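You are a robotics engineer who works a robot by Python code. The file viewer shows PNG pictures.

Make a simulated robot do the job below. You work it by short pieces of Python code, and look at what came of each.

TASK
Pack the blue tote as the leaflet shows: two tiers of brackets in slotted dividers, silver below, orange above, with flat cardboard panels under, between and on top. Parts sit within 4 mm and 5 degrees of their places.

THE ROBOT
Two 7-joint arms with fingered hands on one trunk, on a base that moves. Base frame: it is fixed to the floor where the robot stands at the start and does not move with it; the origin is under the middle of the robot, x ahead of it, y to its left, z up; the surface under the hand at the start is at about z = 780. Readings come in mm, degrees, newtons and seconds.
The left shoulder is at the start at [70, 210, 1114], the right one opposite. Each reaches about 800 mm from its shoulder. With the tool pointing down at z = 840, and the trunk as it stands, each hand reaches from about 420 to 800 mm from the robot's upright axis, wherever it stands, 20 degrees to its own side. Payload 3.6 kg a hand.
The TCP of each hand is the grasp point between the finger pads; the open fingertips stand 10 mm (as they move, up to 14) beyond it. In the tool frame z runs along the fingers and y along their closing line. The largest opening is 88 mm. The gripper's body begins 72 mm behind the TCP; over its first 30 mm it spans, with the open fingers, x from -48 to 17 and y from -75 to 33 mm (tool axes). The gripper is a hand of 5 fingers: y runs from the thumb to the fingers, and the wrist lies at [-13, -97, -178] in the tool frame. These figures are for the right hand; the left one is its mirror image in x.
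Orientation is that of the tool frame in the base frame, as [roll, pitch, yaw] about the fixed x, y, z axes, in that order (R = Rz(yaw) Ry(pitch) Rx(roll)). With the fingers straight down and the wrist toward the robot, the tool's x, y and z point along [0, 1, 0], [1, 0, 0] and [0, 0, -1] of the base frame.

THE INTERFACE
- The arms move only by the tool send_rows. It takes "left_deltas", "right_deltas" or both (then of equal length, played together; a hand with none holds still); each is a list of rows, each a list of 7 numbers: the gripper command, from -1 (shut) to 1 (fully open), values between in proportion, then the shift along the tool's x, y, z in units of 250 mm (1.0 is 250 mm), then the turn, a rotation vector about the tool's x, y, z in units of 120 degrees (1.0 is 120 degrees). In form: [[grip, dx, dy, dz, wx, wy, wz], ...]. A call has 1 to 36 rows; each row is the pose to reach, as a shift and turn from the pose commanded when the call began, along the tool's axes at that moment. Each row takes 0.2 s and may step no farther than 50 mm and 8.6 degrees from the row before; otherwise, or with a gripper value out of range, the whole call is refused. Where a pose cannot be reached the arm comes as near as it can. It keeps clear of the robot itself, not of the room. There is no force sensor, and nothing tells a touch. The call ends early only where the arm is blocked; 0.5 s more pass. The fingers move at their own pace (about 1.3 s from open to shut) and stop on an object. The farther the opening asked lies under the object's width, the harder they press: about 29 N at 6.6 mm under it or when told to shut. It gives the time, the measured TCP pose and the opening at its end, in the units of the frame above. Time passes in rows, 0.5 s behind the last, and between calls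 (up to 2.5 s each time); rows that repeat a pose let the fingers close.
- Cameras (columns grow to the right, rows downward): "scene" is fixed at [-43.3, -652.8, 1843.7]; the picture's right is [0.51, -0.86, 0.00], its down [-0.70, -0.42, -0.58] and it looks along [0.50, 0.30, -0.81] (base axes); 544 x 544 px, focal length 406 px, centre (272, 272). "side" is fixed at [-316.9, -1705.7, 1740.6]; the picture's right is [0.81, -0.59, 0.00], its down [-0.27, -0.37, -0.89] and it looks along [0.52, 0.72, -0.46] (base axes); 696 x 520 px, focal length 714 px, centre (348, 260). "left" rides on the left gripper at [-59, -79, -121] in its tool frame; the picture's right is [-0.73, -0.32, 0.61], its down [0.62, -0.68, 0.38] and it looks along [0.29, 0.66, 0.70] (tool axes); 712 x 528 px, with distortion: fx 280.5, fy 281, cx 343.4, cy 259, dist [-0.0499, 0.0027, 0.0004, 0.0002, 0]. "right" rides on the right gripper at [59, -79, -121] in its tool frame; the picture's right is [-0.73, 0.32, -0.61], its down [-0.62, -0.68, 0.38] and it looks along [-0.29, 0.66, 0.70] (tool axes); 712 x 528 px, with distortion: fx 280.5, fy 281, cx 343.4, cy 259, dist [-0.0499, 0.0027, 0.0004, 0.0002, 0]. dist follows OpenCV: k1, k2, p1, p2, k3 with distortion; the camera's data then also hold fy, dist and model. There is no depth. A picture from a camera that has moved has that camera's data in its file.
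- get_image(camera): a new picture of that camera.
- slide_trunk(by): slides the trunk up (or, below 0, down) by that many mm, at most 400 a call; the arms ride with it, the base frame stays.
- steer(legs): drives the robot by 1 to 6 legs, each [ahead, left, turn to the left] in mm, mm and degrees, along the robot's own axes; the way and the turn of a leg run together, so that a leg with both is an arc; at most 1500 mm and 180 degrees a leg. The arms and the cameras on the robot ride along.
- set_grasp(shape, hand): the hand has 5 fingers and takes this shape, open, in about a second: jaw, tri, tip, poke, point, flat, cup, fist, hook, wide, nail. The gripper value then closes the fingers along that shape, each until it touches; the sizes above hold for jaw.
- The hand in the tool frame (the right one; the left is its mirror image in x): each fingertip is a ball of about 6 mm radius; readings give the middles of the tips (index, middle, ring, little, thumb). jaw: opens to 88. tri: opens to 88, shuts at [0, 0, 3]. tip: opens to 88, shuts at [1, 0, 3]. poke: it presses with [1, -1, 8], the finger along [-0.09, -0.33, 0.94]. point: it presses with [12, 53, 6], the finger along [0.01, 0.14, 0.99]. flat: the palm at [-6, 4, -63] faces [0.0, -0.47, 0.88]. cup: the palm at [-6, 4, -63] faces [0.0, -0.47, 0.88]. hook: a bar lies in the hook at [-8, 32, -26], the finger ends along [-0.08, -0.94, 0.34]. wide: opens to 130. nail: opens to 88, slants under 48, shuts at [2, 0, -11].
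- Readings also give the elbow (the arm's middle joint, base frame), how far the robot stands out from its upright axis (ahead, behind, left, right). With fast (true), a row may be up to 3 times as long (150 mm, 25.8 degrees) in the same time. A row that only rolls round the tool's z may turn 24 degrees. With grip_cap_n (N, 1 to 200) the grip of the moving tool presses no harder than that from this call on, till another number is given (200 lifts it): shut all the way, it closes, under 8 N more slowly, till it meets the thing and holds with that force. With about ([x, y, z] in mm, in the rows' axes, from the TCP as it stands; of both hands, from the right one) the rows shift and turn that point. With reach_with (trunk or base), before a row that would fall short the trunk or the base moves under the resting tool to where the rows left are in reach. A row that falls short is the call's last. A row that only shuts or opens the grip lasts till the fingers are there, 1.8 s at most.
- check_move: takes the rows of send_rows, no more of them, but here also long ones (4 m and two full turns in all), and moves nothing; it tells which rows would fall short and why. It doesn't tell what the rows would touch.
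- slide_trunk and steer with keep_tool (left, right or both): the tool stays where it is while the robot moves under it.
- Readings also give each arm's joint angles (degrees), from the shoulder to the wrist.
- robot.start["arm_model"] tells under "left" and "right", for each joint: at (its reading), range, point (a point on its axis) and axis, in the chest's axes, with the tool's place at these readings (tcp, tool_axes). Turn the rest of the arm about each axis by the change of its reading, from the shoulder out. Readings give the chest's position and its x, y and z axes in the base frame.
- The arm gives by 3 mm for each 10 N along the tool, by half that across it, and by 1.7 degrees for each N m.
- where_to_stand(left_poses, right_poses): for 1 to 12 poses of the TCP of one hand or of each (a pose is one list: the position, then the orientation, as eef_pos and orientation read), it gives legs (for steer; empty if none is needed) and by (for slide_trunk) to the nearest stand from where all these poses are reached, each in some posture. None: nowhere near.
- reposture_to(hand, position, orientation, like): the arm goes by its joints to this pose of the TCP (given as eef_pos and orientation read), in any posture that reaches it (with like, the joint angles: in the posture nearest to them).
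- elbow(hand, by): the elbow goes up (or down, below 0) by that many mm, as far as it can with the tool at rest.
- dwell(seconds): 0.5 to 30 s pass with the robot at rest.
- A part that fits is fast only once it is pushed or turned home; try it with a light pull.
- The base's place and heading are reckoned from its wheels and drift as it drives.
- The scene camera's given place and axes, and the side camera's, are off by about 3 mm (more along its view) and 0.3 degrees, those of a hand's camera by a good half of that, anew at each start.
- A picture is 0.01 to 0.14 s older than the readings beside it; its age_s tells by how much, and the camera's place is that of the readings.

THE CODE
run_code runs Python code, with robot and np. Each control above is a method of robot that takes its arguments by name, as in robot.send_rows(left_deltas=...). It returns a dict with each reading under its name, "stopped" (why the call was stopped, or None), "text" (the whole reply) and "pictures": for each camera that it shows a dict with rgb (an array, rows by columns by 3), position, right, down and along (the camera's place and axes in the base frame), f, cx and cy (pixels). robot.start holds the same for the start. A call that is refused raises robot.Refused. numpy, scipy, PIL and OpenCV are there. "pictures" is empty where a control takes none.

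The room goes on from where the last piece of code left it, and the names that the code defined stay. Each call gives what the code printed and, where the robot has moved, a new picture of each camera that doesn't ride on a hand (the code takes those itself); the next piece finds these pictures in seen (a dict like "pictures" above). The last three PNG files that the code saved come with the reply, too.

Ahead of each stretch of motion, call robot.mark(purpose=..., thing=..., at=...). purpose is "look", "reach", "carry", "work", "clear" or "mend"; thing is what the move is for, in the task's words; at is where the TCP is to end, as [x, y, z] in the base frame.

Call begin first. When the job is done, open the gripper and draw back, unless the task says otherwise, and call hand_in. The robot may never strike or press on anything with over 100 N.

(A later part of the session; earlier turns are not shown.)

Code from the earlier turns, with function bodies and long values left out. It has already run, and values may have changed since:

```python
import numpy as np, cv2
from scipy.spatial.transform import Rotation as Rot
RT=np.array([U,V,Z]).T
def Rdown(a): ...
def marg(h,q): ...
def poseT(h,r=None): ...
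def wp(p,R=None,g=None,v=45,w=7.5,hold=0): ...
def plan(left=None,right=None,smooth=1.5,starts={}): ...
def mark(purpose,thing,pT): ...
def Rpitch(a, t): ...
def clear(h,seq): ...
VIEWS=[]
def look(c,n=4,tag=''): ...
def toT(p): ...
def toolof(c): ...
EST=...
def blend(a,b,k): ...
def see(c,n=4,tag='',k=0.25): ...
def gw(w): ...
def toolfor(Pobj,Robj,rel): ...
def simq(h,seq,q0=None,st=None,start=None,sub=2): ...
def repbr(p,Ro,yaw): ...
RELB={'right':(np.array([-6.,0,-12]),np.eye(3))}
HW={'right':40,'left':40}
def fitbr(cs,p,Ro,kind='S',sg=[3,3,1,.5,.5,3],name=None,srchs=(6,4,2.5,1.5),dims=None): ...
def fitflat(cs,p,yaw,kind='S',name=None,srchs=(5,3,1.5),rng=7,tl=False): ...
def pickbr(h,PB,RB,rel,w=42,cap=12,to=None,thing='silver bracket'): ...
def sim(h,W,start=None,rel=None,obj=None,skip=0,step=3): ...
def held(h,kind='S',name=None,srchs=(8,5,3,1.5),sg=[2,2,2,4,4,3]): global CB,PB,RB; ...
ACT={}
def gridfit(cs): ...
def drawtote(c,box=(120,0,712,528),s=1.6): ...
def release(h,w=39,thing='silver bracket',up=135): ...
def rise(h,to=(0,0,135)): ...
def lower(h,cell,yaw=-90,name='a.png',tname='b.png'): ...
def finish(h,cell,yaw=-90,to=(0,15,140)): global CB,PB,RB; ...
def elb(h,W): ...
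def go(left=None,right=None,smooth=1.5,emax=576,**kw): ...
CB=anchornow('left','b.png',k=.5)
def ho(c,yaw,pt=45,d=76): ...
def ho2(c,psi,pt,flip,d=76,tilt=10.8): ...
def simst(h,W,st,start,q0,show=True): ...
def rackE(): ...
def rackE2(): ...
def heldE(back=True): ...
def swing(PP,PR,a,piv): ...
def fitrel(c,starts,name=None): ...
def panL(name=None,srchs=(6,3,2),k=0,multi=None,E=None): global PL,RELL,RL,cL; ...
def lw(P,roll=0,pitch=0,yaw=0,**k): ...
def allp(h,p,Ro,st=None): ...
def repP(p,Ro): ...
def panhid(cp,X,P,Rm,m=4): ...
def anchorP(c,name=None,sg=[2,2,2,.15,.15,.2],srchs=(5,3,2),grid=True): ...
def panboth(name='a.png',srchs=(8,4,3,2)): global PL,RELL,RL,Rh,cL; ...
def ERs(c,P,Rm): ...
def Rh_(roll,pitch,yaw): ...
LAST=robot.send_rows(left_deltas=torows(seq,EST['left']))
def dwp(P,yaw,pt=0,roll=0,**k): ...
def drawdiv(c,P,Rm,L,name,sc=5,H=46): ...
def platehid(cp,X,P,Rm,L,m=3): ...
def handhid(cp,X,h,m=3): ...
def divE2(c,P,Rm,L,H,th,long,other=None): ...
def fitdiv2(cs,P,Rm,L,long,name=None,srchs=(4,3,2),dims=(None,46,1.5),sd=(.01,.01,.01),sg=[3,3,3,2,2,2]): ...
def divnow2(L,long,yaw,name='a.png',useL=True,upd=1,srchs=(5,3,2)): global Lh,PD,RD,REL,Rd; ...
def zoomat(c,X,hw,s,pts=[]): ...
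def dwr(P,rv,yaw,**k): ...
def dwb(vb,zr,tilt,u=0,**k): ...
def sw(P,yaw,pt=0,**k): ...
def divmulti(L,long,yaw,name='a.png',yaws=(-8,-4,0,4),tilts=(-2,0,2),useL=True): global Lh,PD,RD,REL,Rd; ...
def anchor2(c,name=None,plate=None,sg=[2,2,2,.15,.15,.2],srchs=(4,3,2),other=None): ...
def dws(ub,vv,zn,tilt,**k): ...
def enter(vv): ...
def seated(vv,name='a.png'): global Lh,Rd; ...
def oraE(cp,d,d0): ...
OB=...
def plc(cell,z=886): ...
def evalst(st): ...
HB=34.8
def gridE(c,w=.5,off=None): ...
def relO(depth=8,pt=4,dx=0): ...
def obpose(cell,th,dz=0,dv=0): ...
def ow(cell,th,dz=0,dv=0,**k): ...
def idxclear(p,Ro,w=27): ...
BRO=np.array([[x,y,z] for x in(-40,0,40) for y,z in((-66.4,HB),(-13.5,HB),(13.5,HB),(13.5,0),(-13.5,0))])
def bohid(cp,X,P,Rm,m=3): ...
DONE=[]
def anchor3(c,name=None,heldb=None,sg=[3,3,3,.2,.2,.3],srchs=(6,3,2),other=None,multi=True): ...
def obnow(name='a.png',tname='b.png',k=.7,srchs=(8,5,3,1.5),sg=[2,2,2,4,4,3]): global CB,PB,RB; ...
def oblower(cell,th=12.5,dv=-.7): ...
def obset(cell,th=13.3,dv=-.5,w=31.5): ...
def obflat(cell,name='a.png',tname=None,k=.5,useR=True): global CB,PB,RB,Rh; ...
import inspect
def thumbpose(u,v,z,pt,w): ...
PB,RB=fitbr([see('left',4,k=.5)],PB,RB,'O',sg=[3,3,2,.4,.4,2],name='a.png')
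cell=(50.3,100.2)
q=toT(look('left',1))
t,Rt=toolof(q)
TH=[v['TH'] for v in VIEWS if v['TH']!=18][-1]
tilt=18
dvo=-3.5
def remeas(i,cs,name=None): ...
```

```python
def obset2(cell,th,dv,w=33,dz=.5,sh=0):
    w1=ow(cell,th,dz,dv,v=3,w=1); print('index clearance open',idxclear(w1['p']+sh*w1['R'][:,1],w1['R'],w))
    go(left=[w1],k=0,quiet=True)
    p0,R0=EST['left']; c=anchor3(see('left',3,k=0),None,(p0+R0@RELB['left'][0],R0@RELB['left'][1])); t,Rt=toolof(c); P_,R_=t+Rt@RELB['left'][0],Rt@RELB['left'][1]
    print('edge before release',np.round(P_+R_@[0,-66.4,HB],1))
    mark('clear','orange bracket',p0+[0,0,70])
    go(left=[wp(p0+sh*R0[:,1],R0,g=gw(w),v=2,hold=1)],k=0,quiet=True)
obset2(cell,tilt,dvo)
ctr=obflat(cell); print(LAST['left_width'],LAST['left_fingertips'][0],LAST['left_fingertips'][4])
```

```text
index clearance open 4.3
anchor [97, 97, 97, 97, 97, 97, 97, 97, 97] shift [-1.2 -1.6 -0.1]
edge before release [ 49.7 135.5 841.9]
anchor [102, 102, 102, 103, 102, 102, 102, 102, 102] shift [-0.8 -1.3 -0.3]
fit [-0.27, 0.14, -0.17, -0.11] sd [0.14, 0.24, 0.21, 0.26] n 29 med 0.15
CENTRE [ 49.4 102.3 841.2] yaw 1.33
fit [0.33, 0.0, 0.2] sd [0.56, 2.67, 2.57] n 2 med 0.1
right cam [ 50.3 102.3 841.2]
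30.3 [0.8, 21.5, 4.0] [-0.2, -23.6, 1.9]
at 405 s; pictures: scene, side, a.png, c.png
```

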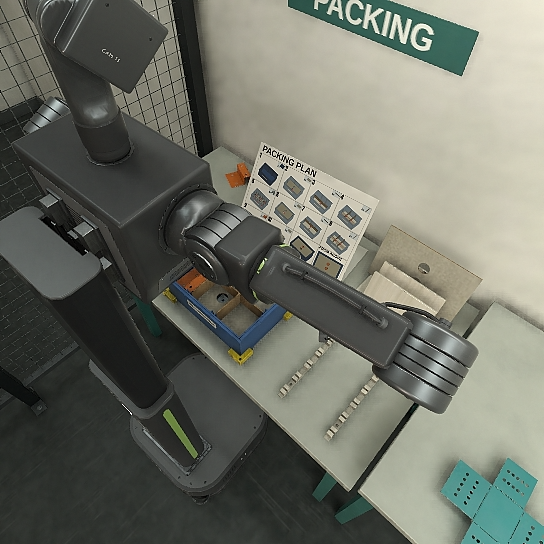

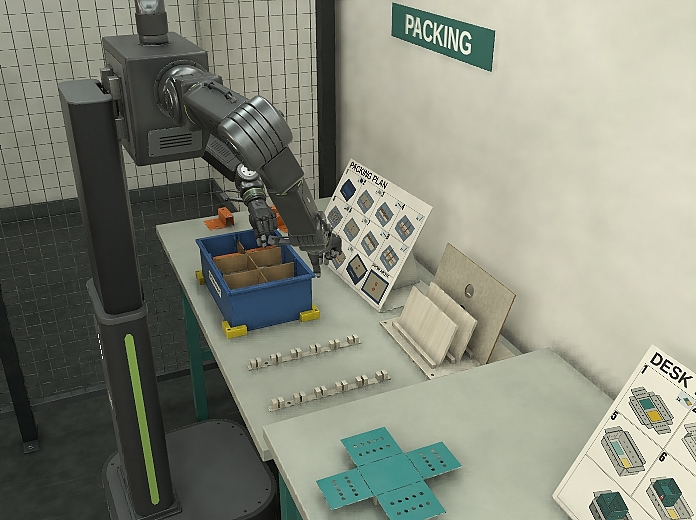

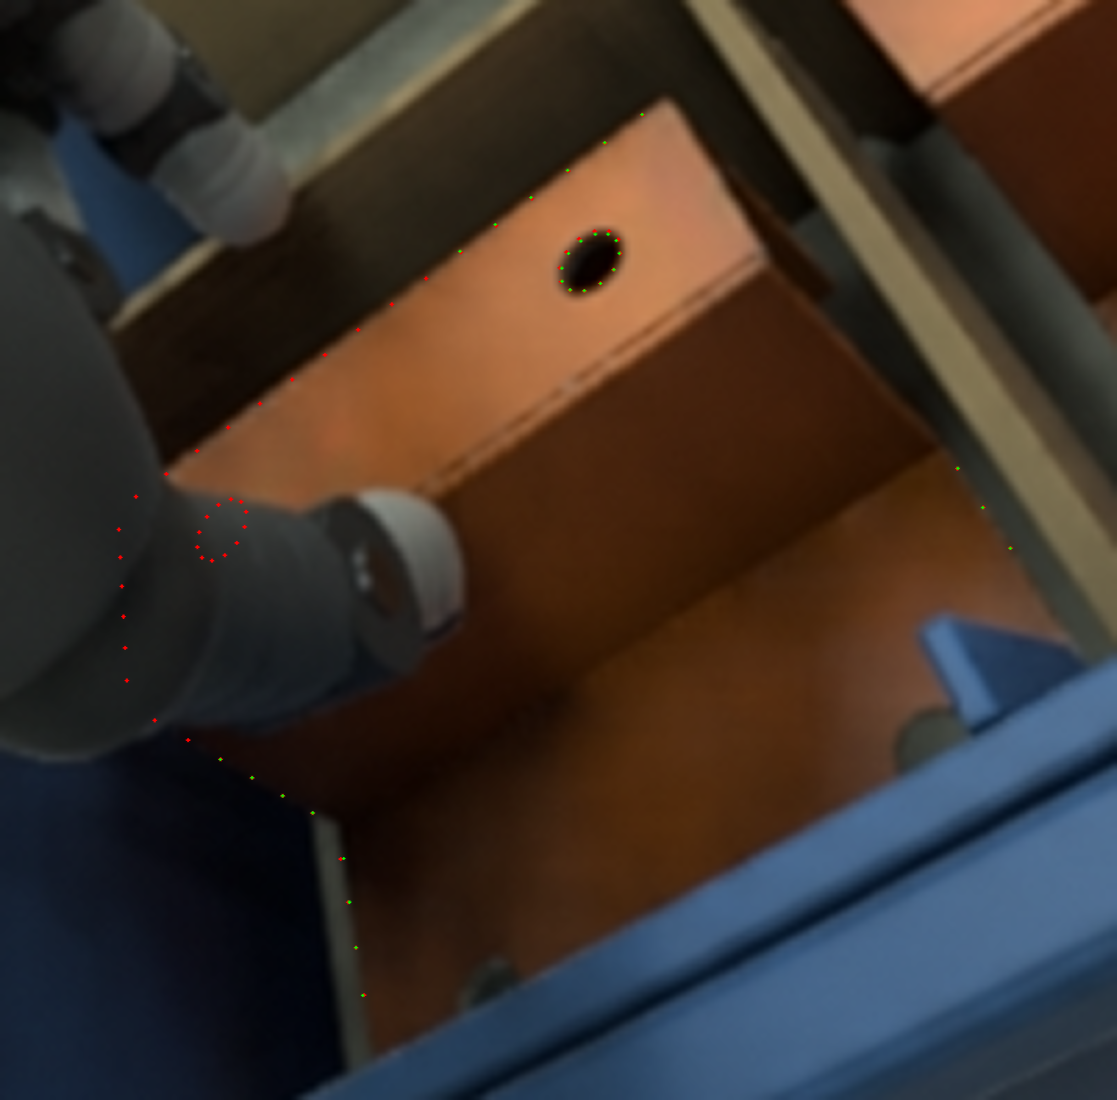

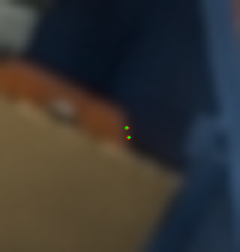

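```python
P2s,R2s=PB.copy(),RB.copy()
c=anchor3(see('left',8,k=0),None,(PB,RB))
for dz in (0,.5,1):
    P_,R_=fitflat([c],PB+[0,0,dz],-89,'O',rng=0,srchs=(3,2,1.5)); print(dz,np.round(P_+R_@[0,-26.5,HB],1),round(np.degrees(np.arctan2(R_[1,1],R_[0,1]))+90,2))
remeas(0,[c])
```

```text
anchor [103, 103, 103, 103, 103, 103, 103, 103, 103] shift [-0.4 -0.6 -0.1]
fit [0.02, 0.02, 0.34] sd [0.07, 0.09, 0.15] n 29 med 0.13
0 [ 49.4 102.4 841.2] 1.34
fit [-0.22, 0.44, 0.03] sd [0.07, 0.09, 0.16] n 29 med 0.13
0.5 [ 49.3 102.8 841.7] 1.03
fit [-0.41, 0.85, -0.37] sd [0.07, 0.09, 0.16] n 29 med 0.13
1 [ 49.3 103.2 842.2] 0.63
fit [0.38, -0.05, -0.29, -0.35] sd [0.07, 0.11, 0.08, 0.1] n 70 med 0.13
placed 0 [-49.4  98.5 841.9] -1.02
at 405 s; pictures: none, as the robot has not moved
```

```python
def obpush(u,vnow,vto,pt=25,w=20,z=873):
    HW['left']=w
    pa,Ra=thumbpose(u,vnow-5+3.5,z,pt,w); pb,Rb=thumbpose(u,vto-5,z,pt,w)
    W=[wp(pa,Ra,g=gw(w),v=5,w=3),wp(pb,Rb,v=2)]
    pl=plan(left=W,smooth=.7)['left']; print('index',min(idxclear(p,Ro,(g+1)*44) for p,Ro,g in pl),{k:v for k,v in clear('left',pl).items() if v[0]<25})
    mark('work','orange bracket',pb); go(left=W,k=0,smooth=.7,quiet=True)
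t,Rt=ACT['left']; print('thumb now',t+Rt@LAST['left_fingertips'][4]); EST['left']=blend(EST['left'],toolof(c),.5)
obpush(49.4,102.9,100.8)
ctr=obflat(cell,useR=False); t,Rt=ACT['left']; print('thumb now',t+Rt@LAST['left_fingertips'][4],'index',t+Rt@LAST['left_fingertips'][0])
```

```text
thumb now [ 48.6 102.  883.4]
index 3.8 {'tote': (10, 3, 2)}
anchor [102, 71, 102, 74, 71, 74, 45, 102, 74] shift [-0.7  0.   0.9]
fit [0.74, -1.29, -1.11, -0.16] sd [0.3, 0.66, 0.89, 0.63] n 20 med 0.14
CENTRE [ 49.2  99.9 841.1] yaw 1.89
thumb now [ 47.7  96.2 873.2] index [ 48.4  66.4 886.9]
at 406 s; pictures: scene, side, a.png
```

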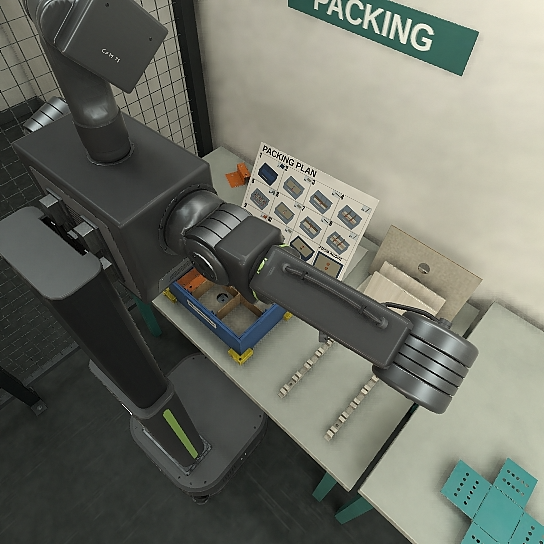

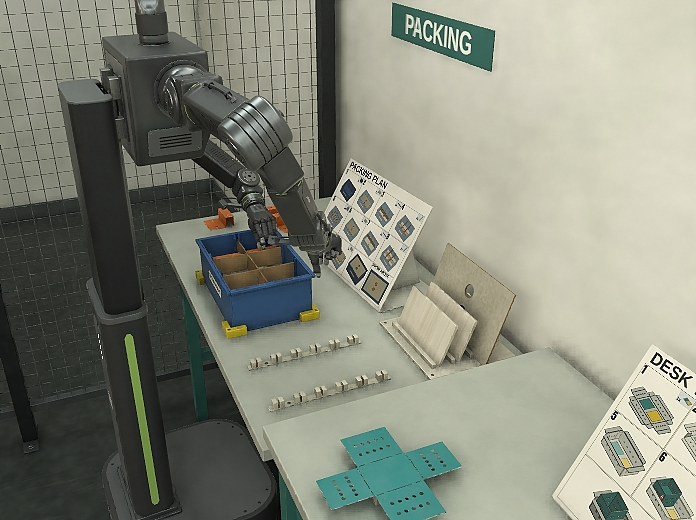

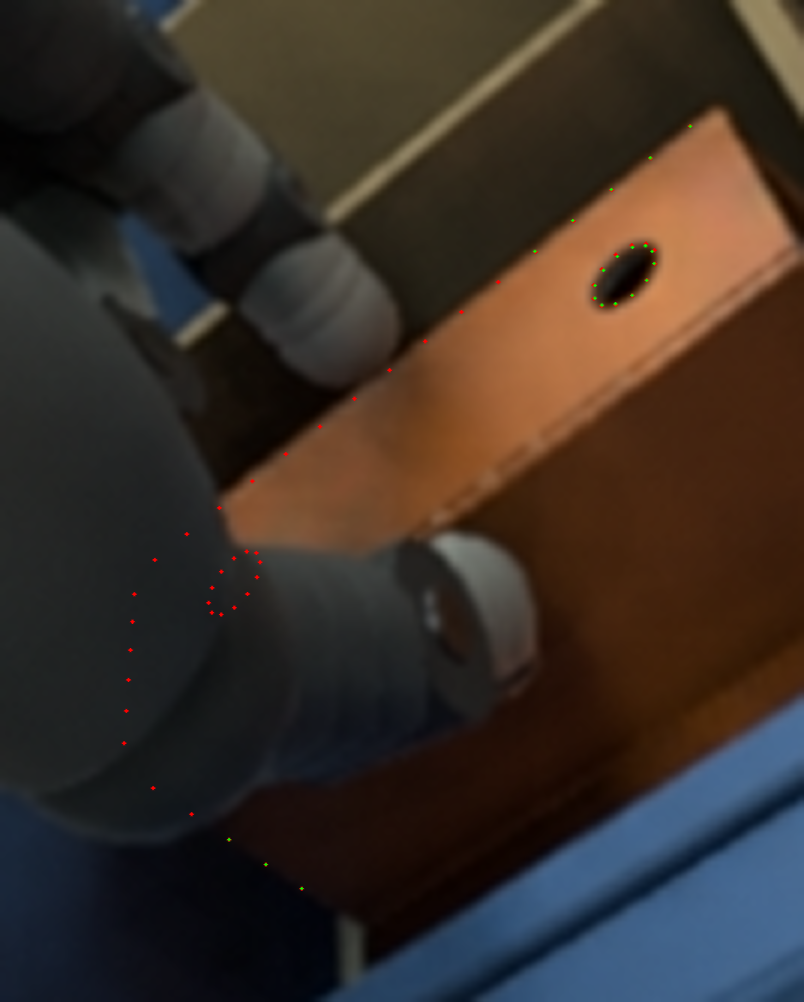

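```python
DONE.append((PB.copy()+[0,.5,.6],RB.copy()))
PB,RB=OB['O5'][0].copy(),Rdown(OB['O5'][1])
pg,Rg=toolfor(PB,RB,relO()); print(pg)
p0,R0=EST['left']; HW['left']=40
W=[wp(p0+[0,3,16],R0,g=gw(20),v=12),wp([50,110,945],Rpitch(-85,12),g=gw(30),v=35),wp([55,300,940],Rpitch(-45,6),g=gw(40),v=45),wp(pg+[0,0,50],Rg,g=gw(40),v=35)]
sim('left',W)
s=simq('left',plan(W)['left']); print([ (np.round(a[0]).astype(int).tolist(),int(a[1][1])) for a in s[::2]])
sim('left',W+[wp(pg,Rg,v=20)])
```

```text
[ 62.  505.  810.4]
17 rows; min margin 26 j 4 err 1.3 elbow v 504 415 end q [14, 79, -80, 82, 88, 17, -3]
  hand {'tote': (14, 0, 2)}
   every row is in reach
[([17, 49, -68, 95, 120, -36, -102], 415), ([24, 56, -75, 106, 110, -29, -85], 440), ([31, 66, -82, 117, 88, -22, -55], 471), ([27, 76, -81, 118, 90, -12, -51], 492), ([24, 83, -81, 116, 95, -3, -48], 502), ([18, 86, -78, 110, 76, 5, -20], 504), ([16, 85, -79, 100, 81, 12, -15], 503), ([15, 82, -80, 89, 86, 16, -8], 500), ([14, 79, -80, 82, 88, 17, -3], 496)]
19 rows; min margin 26 j 4 err 0.3 elbow v 504 415 end q [18, 70, -87, 68, 79, 20, 7]
  hand {'table': (19, 18, 0), 'tote': (15, 0, 2)}
   every row is in reach
at 406 s; pictures: scene, side
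```

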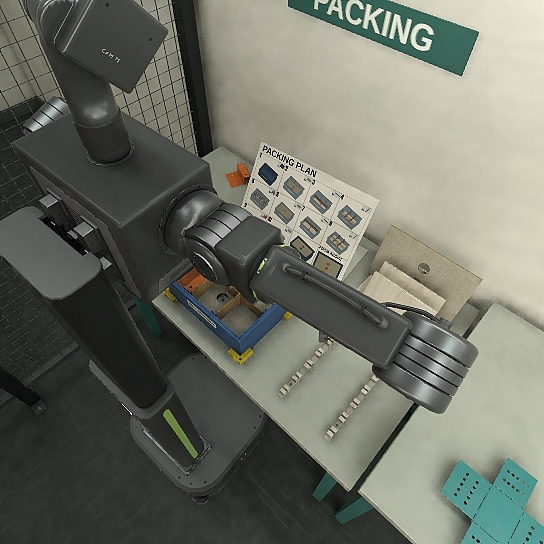

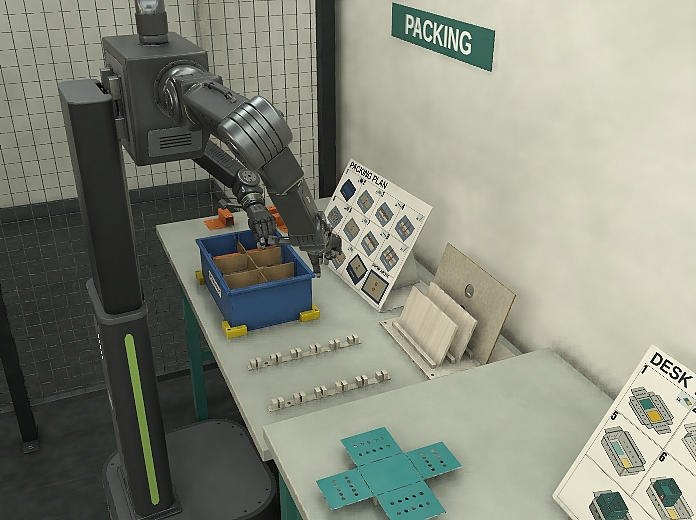

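```python
mark('reach','orange bracket',pg)
go(left=W)
PB,RB=fitbr([see('left',4,k=.5)],PB,RB,'O',sg=[4,4,2,.4,.4,3],name='a.png',srchs=(9,6,4,2.5,1.5)); repbr(PB,RB,0)
```

```text
left est [ 62.  505.  860.4] read-est [ 2.1 -0.8  1.4] [-0.3, 0.01, -0.01] w 39.4 q [-31, 66, -14, 82, -46, 5, 111] elb [-235.  475. 1254.]
t 410.7 chest [-236.  -13. 1380.] stopped None
fit [-0.72, 1.49, 0.2, 0.01, -0.09, 2.73] sd [0.14, 0.08, 0.21, 0.15, 0.23, 0.08] n 81 med 0.06
bracket [ 61.3 506.5 815.5] rot [0.01, -0.09, 1.73]
at 411 s; pictures: scene, side, a.png
```

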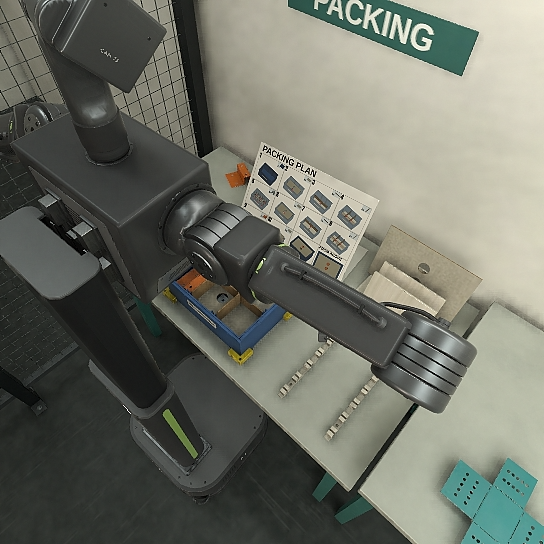

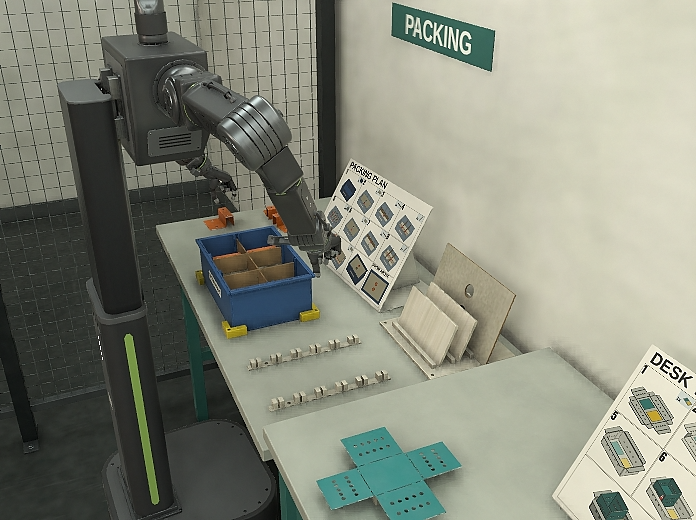

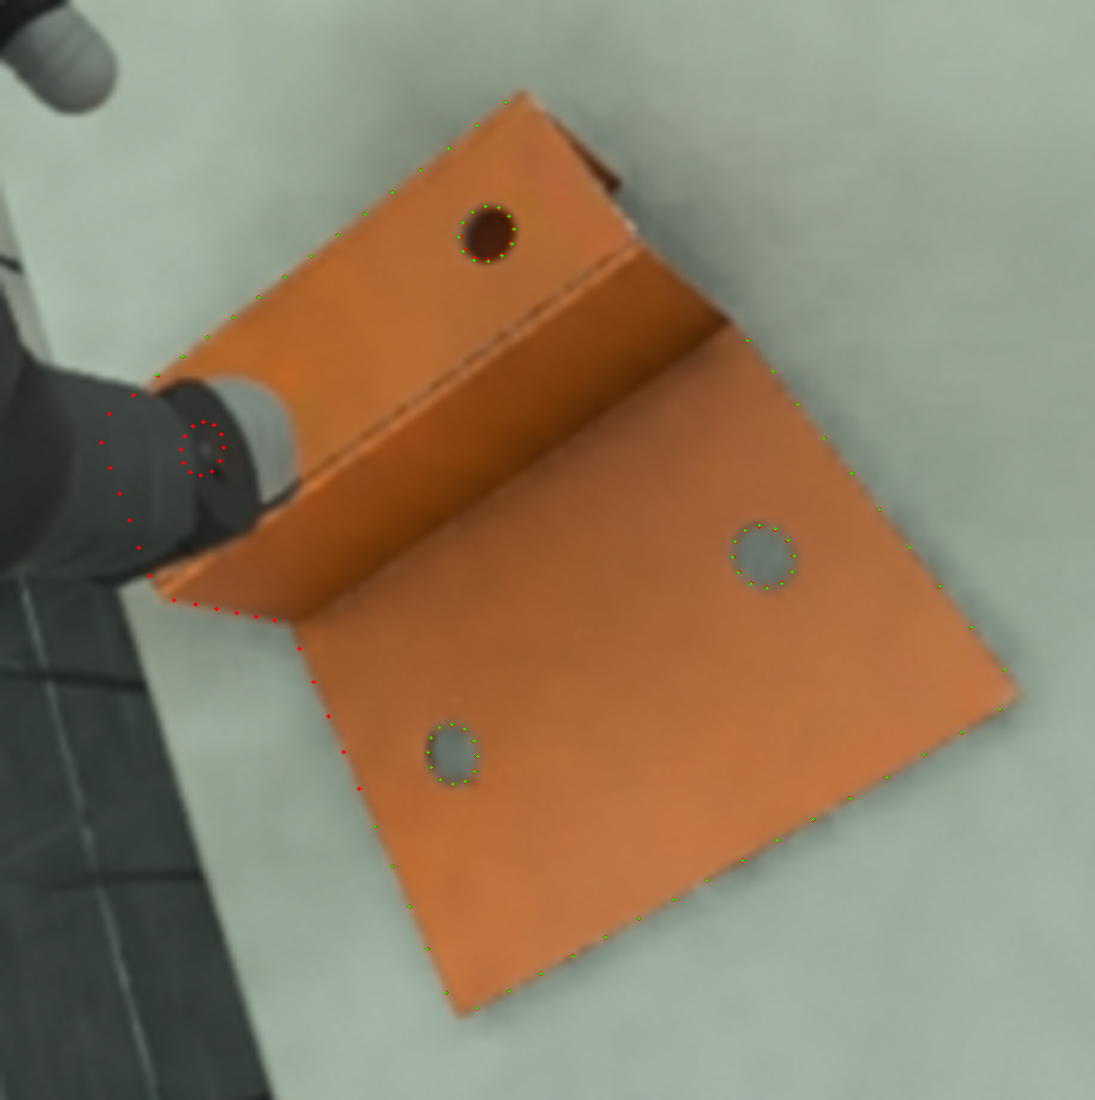

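```python
cell=(-50.3,0.2); tilt=19; dvo=-6.3
RELB['left']=relO(); pg,Rg=toolfor(PB,RB,relO())
def carry5(p0,R0): return [wp(p0+[0,0,30],R0,v=15),wp(p0+[-8,-40,130],Rpitch(-22,4),v=40),wp([10,290,965],Rpitch(-70,10),v=42),ow(cell,14,95,60,v=42),ow(cell,tilt,66,dvo+1,v=25)]
W=[wp(pg,Rg,v=25)]+carry5(pg,Rg)+[ow(cell,tilt,0,dvo,v=25)]
sim('left',W,rel=RELB['left'],obj=BRO,skip=5)
s=simq('left',plan(W)['left']); 
for a in s[::2]: print(np.round(a[0]).astype(int).tolist(),np.round(a[1]).astype(int).tolist(),round(a[2],1))
print(robot.start['arm_model']['left'].keys() if isinstance(robot.start['arm_model']['left'],dict) else '')
```

```text
27 rows; min margin 2 j 1 err 0.3 elbow v 501 357 end q [-8, 35, -53, 109, -108, 37, 108]
  hand {'table': (27, 2, 0), 'tote': (38, 26, 3)}
  load {'tote': (10, 21)}
   every row is in reach
[-29, 65, -16, 80, -47, 4, 110] [-232, 473, 1244] 0.0
[-23, 57, -17, 72, -49, 7, 107] [-231, 453, 1209] 0.0
[-28, 64, -16, 80, -47, 4, 110] [-234, 470, 1239] 0.0
[-48, 71, 2, 92, -46, 11, 105] [-245, 489, 1291] 0.2
[-63, 72, 18, 101, -49, 19, 100] [-254, 494, 1316] 0.0
[-63, 72, 18, 106, -52, 25, 93] [-256, 493, 1315] 0.0
[-60, 75, 13, 112, -54, 29, 87] [-243, 496, 1317] 0.1
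[-49, 80, -2, 118, -56, 28, 85] [-215, 502, 1320] 0.3
[-26, 75, -26, 126, -78, 27, 102] [-209, 494, 1286] 0.0
[-17, 63, -37, 131, -101, 35, 119] [-212, 467, 1226] 0.0
[-12, 50, -44, 132, -115, 44, 126] [-211, 421, 1165] 0.0
[-10, 41, -49, 126, -117, 43, 123] [-211, 383, 1133] 0.0
[-9, 37, -52, 116, -113, 39, 115] [-209, 366, 1121] 0.0
[-8, 35, -53, 109, -108, 37, 108] [-206, 358, 1115] 0.2
dict_keys(['at', 'range', 'point', 'axis', 'slides', 'tcp', 'tool_axes'])
at 411 s; pictures: scene, side
```

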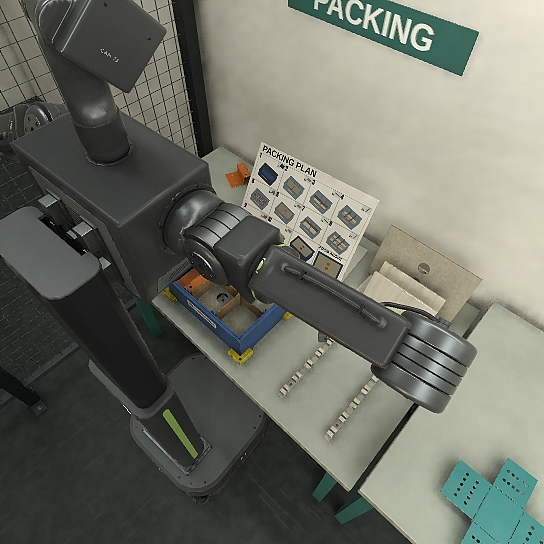

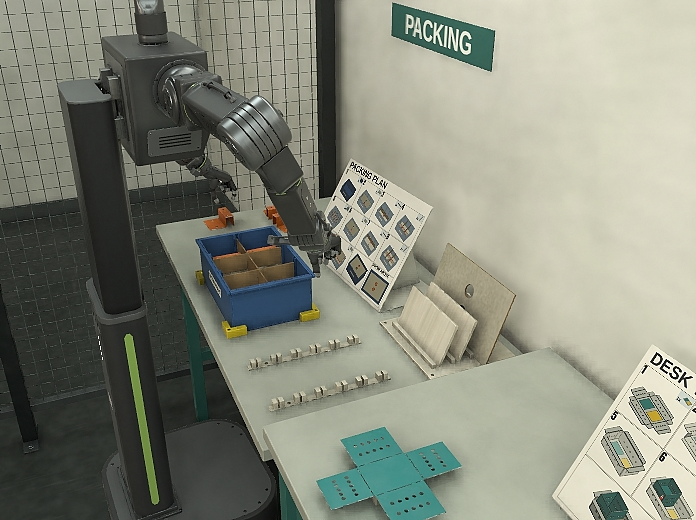

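```python
print(np.round(robot.start['arm_model']['left']['range']).tolist())
def tryp(W,tag=''):
    pl=plan(W)['left']; s=simq('left',pl); Q=np.array([a[0] for a in s]); m=np.array([marg('left',q) for q in Q]).min(0)
    print(tag,len(pl),'margin',int(m.min()),'j',m.argmin()+1,'err',round(max(a[2] for a in s),1),'elb',int(max(a[1][1] for a in s)),'maxstep',int(np.abs(np.diff(Q,axis=0)).max()),'end',np.round(Q[-1]).astype(int).tolist())
for y1,y2,pt1 in [(-22,-70,4),(0,-45,4),(-5,-60,4),(-40,-85,4),(-22,-70,15),(-10,-45,15),(-22,-70,-5),(-45,-90,-5)]:
  for u1,u2 in [(-8,10),(15,70)]:
    W=[wp(pg,Rg,v=25),wp(pg+[0,0,30],Rg,v=15),wp(pg+[u1,-40,130],Rpitch(y1,pt1),v=40),wp([u2,290,965],Rpitch(y2,10),v=42),ow(cell,14,95,60,v=42),ow(cell,tilt,66,dvo+1,v=25),ow(cell,tilt,0,dvo,v=25)]
    tryp(W,(y1,y2,pt1,u1,u2))
```

```text
[[-66.0, 170.0], [-23.0, 147.0], [-147.0, 147.0], [2.0, 144.0], [-164.0, 164.0], [-81.0, 81.0], [-172.0, 172.0]]
(-22, -70, 4, -8, 10) 27 margin 2 j 1 err 0.3 elb 501 maxstep 14 end [-8, 35, -53, 109, -108, 37, 108]
(-22, -70, 4, 15, 70) 27 margin 12 j 4 err 0.2 elb 499 maxstep 9 end [-7, 36, -55, 109, -108, 36, 108]
(0, -45, 4, -8, 10) 26 margin 0 j 1 err 0.3 elb 503 maxstep 78 end [-13, 32, -47, 109, 70, -42, -75]
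(0, -45, 4, 15, 70) 27 margin 11 j 4 err 0.2 elb 509 maxstep 21 end [-10, 34, -51, 109, -109, 39, 107]
(-5, -60, 4, -8, 10) 27 margin 0 j 1 err 6.3 elb 500 maxstep 78 end [-13, 32, -46, 109, 70, -42, -75]
(-5, -60, 4, 15, 70) 28 margin 0 j 1 err 0.3 elb 505 maxstep 19 end [-5, 37, -58, 109, -108, 34, 109]
(-40, -85, 4, -8, 10) 29 margin 12 j 4 err 0.2 elb 498 maxstep 9 end [-11, 34, -50, 109, -109, 39, 106]
(-40, -85, 4, 15, 70) 29 margin 12 j 4 err 0.2 elb 495 maxstep 9 end [-9, 35, -52, 109, -108, 38, 107]
(-22, -70, 15, -8, 10) 27 margin 9 j 1 err 0.2 elb 497 maxstep 12 end [-10, 34, -51, 109, -109, 38, 107]
(-22, -70, 15, 15, 70) 28 margin 12 j 4 err 0.2 elb 491 maxstep 9 end [-8, 35, -53, 109, -108, 37, 108]
(-10, -45, 15, -8, 10) 25 margin 0 j 1 err 0.3 elb 501 maxstep 17 end [-11, 34, -50, 109, -109, 39, 106]
(-10, -45, 15, 15, 70) 25 margin 11 j 1 err 0.3 elb 504 maxstep 25 end [2, 40, -67, 109, -106, 28, 113]
(-22, -70, -5, -8, 10) 27 margin 0 j 1 err 0.3 elb 506 maxstep 29 end [-12, 33, -48, 109, -109, 41, 106]
(-22, -70, -5, 15, 70) 28 margin 12 j 4 err 0.3 elb 509 maxstep 11 end [-1, 39, -63, 109, -107, 30, 112]
(-45, -90, -5, -8, 10) 30 margin 12 j 4 err 0.2 elb 506 maxstep 9 end [-10, 34, -51, 109, -109, 39, 107]
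(-45, -90, -5, 15, 70) 30 margin 12 j 4 err 0.2 elb 503 maxstep 10 end [-8, 35, -53, 109, -108, 37, 108]
at 411 s; pictures: none, as the robot has not moved
```

```python
tilt=20.5; dvo=-7.2
pg,Rg=pickbr('left',PB,RB,relO(depth=9),w=38,cap=13,to=toolfor(*obpose(cell,tilt,0,dvo),relO())[0],thing='orange bracket')
held('left','O',name='c.png')
p0,R0=EST['left']; HW['left']=27
W=[wp(p0+[0,0,30],R0,v=15),wp(p0+[10,-45,135],Rpitch(-30,10),v=40),wp([55,290,975],Rpitch(-80,10),v=42),ow(cell,15,92,50,v=42),ow(cell,tilt,68,dvo+1,v=25)]
sim('left',W,rel=RELB['left'],obj=BRO,skip=2); tryp(W)
assert abs(RELB['left'][0][2]+4.5)<2.6 and 18<LAST['left_width']<28
go(left=W,k=0); obnow(k=1)
```

```text
left est [ 61.3 506.5 809.6] read-est [-1.2 -1.2  0.2] [0.2, -0.2, -0.14] w 22.8 q [-22, 55, -16, 70, -49, 8, 104] elb [-231.  441. 1200.]
t 414.0 chest [-237.  -13. 1380.] stopped None
[[-0.3, 17.2, 3.2], [6.9, -2.8, -44.8], [20.9, -5.7, -50.8], [30.3, -6.5, -56.4], [0.6, -16.4, 2.0]]
fit [0.81, 1.81, 0.57, -0.07, -0.22, 0.08] sd [0.17, 0.08, 0.21, 0.14, 0.32, 0.07] n 78 med 0.1
in tool [ 1.8  1.3 -6.4] [ 3.8 -0.1 -0.1] was [ 0.   0.4 -5.9] [4. 0. 0.]
24 rows; min margin 13 j 4 err 0.1 elbow v 495 373 end q [-11, 39, -49, 124, -115, 42, 120]
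  hand {'table': (23, 0, 0)}
  load {'table': (34, 0), 'tote': (11, 21)}
   every row is in reach
 24 margin 13 j 4 err 0.1 elb 495 maxstep 9 end [-11, 39, -49, 124, -115, 42, 120]
left est [-52.1 -17.4 958.8] read-est [-0.6  0.3 -0.4] [-0.01, 0.1, 0.04] w 22.6 q [-13, 38, -47, 124, -115, 44, 118] elb [-221.  366. 1128.]
t 420.0 chest [-237.  -16. 1380.] stopped None
fit [-0.15, -0.01, -0.4, -1.13, -0.7, 0.52] sd [0.08, 0.25, 0.16, 0.34, 0.11, 0.1] n 78 med 0.16
anchor [56, 56, 56, 56, 56, 56, 28, 30, 30] shift [-2.6  1.3 -1.5]
tool [-54.2 -16.2 957. ] minus expected [-2.1  1.2 -1.7]
in tool [ 1.6  1.2 -6. ] [ 2.7  0.8 -0.3] was [ 1.8  1.3 -6.4] [ 3.8 -0.1 -0.1]
bracket [-52.5 -14.8 963. ] rot [-21.68, -0.86, 0.56]
flange edge [[-92.4, 33.5, 905.6], [-12.4, 34.5, 906.7]] index clearance 67.4 tips [-0.3, 17.2, 3.2] [0.6, -16.4, 2.0]
at 420 s; pictures: scene, side, c.png, a.png, b.png
```

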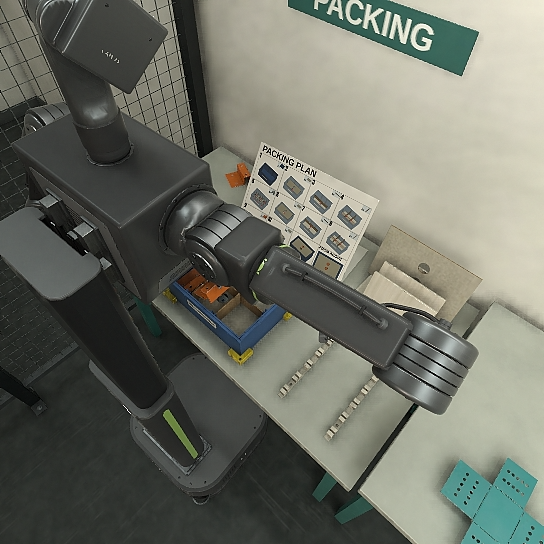

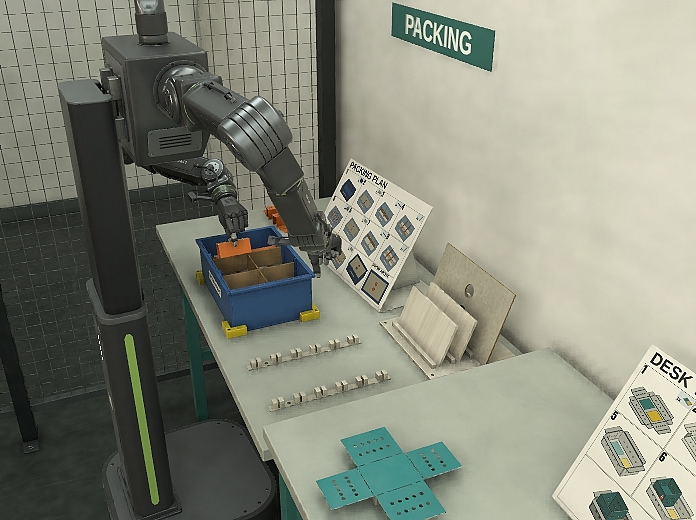

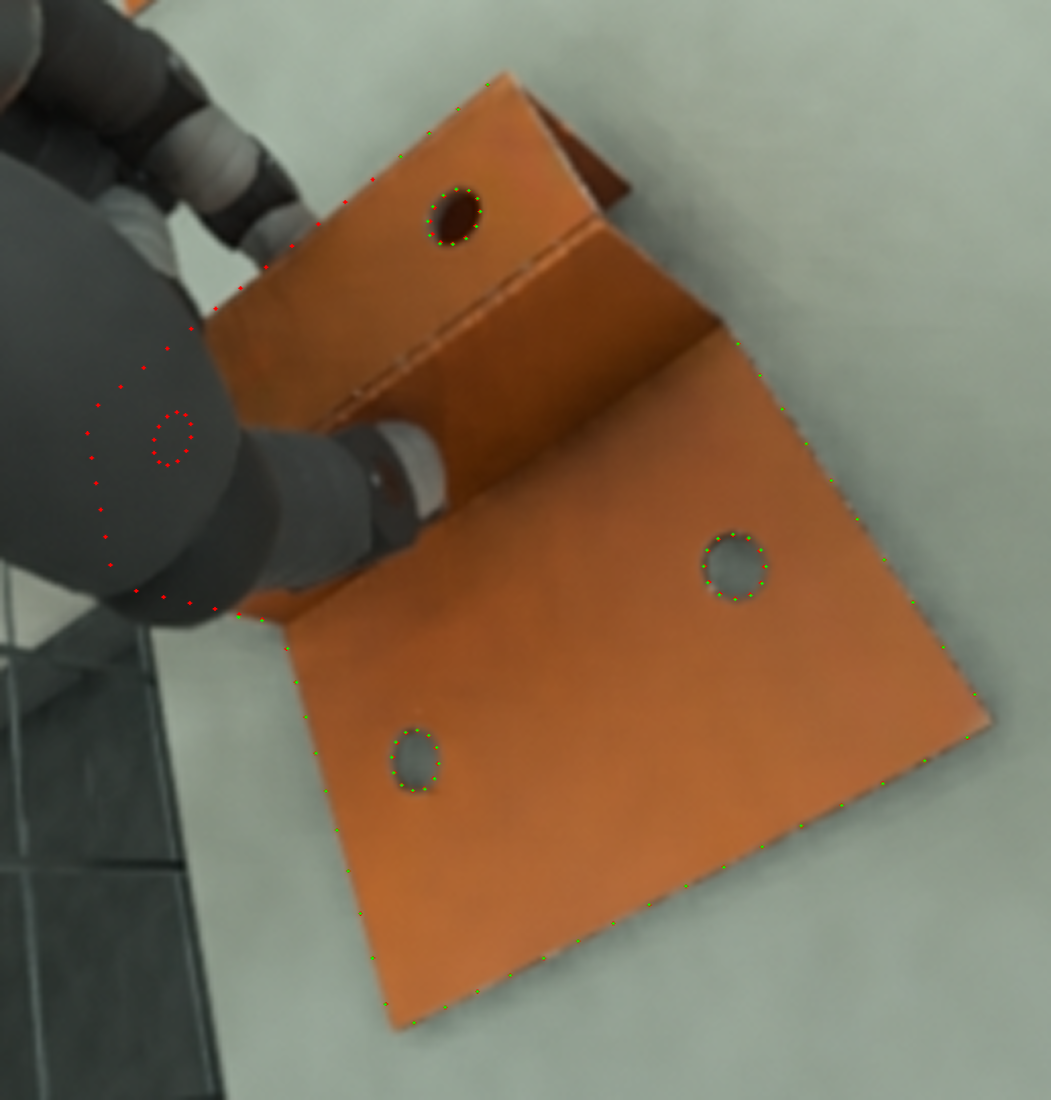

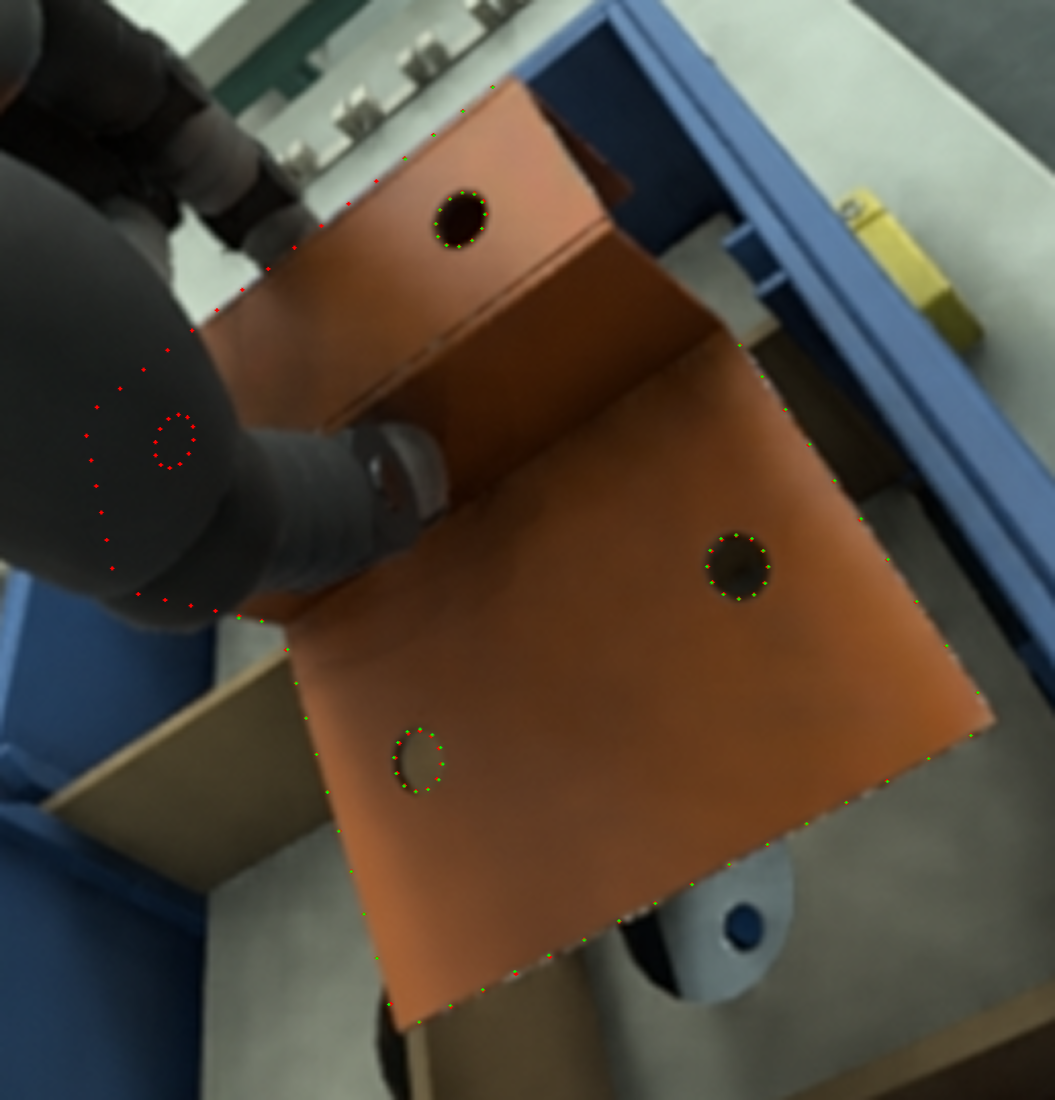

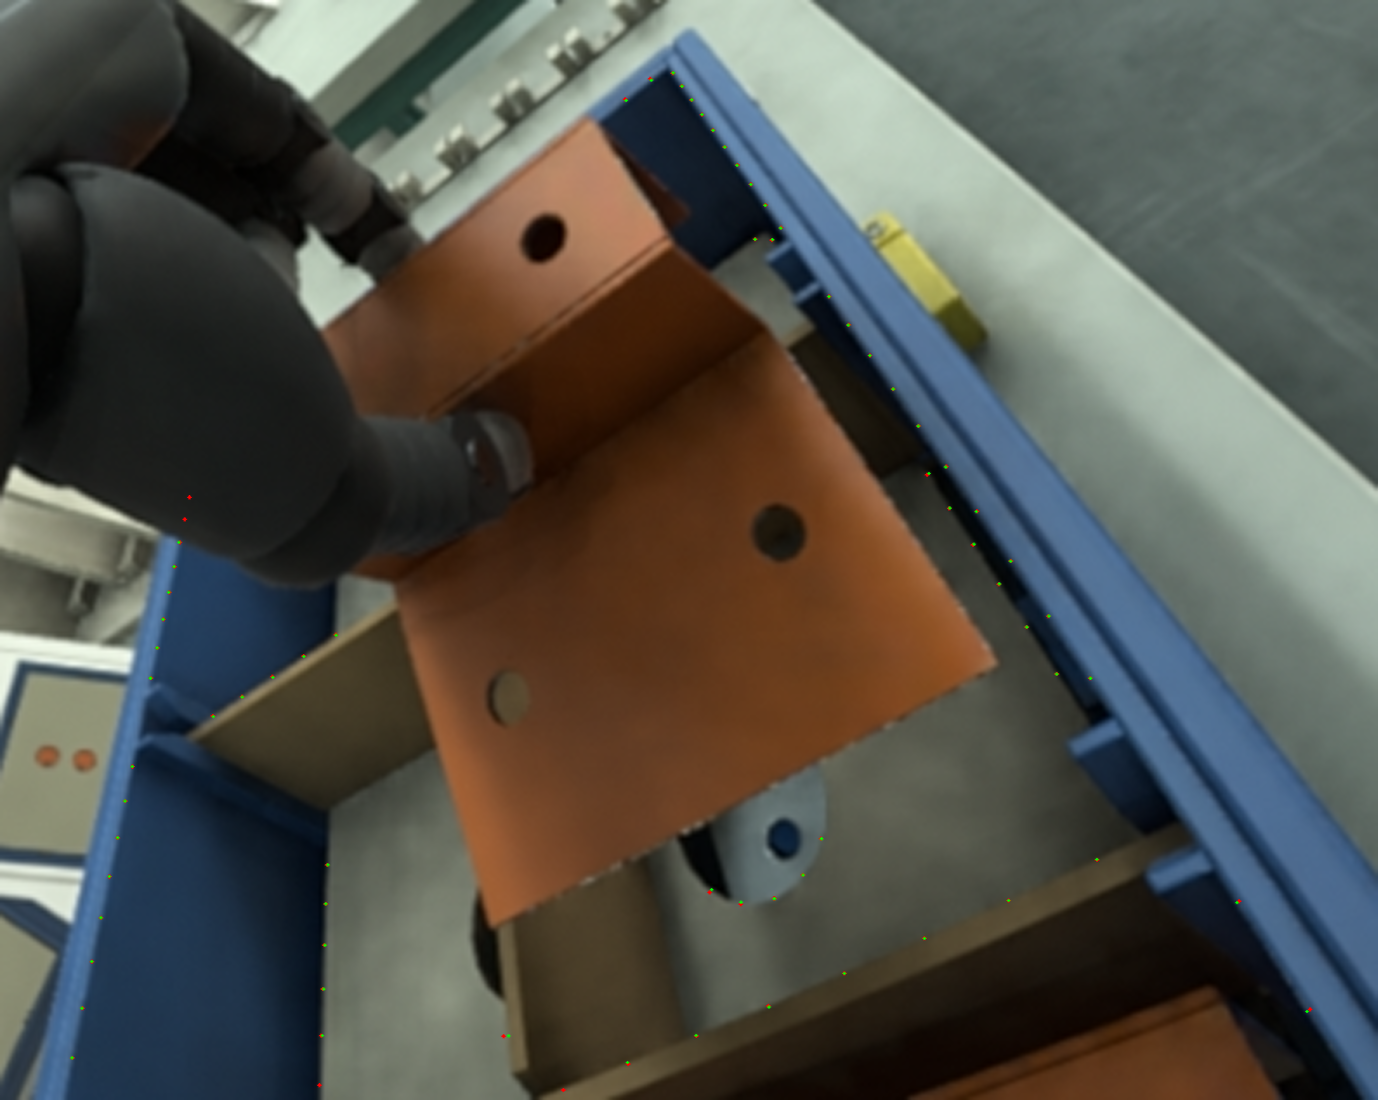

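```python
def oblower(cell,th=12.5,dv=-.7):
    W=[ow(cell,th,60,dv+1.5,v=6,w=1.5),ow(cell,th,18,dv+1.5,v=16),ow(cell,th,4,dv+.7,v=7)]
    print('index clearance on the way',min(idxclear(p,Ro) for p,Ro,_ in plan(left=W)['left']),{k:v for k,v in clear('left',plan(left=W)['left']).items() if v[0]<15})
    go(left=W,k=0); obnow(srchs=(6,3,1.5))
oblower(cell,tilt,dvo)
```

```text
index clearance on the way 8.9 {}
left est [-52.  -17.6 895.2] read-est [ 2.8 -2.1  1.4] [0.06, -0.01, -0.15] w 22.6 q [-11, 34, -49, 110, -108, 41, 107] elb [-217.  352. 1113.]
t 421.9 chest [-237.  -16. 1380.] stopped None
fit [0.35, 1.11, 0.58, -1.12, -1.54, -2.39] sd [0.1, 0.3, 0.19, 0.36, 0.11, 0.18] n 51 med 0.14
anchor [42, 42, 42, 41, 42, 42, 42, 42, 40] shift [-0.6  0.6  1.8]
tool [-50.9 -16.7 896.6] minus expected [1.2 0.9 1.4]
in tool [ 2.   0.4 -7. ] [1.6 1.3 2.5] was [ 1.6  1.2 -6. ] [ 2.7  0.8 -0.3]
bracket [-48.8 -14.3 903.2] rot [-21.3, -1.19, -2.53]
flange edge [[-85.2, 36.4, 845.5], [-5.3, 33.2, 847.8]] index clearance 10.4 tips [-0.3, 17.2, 3.2] [2.3, -17.7, 1.7]
at 422 s; pictures: scene, side, a.png, b.png
```

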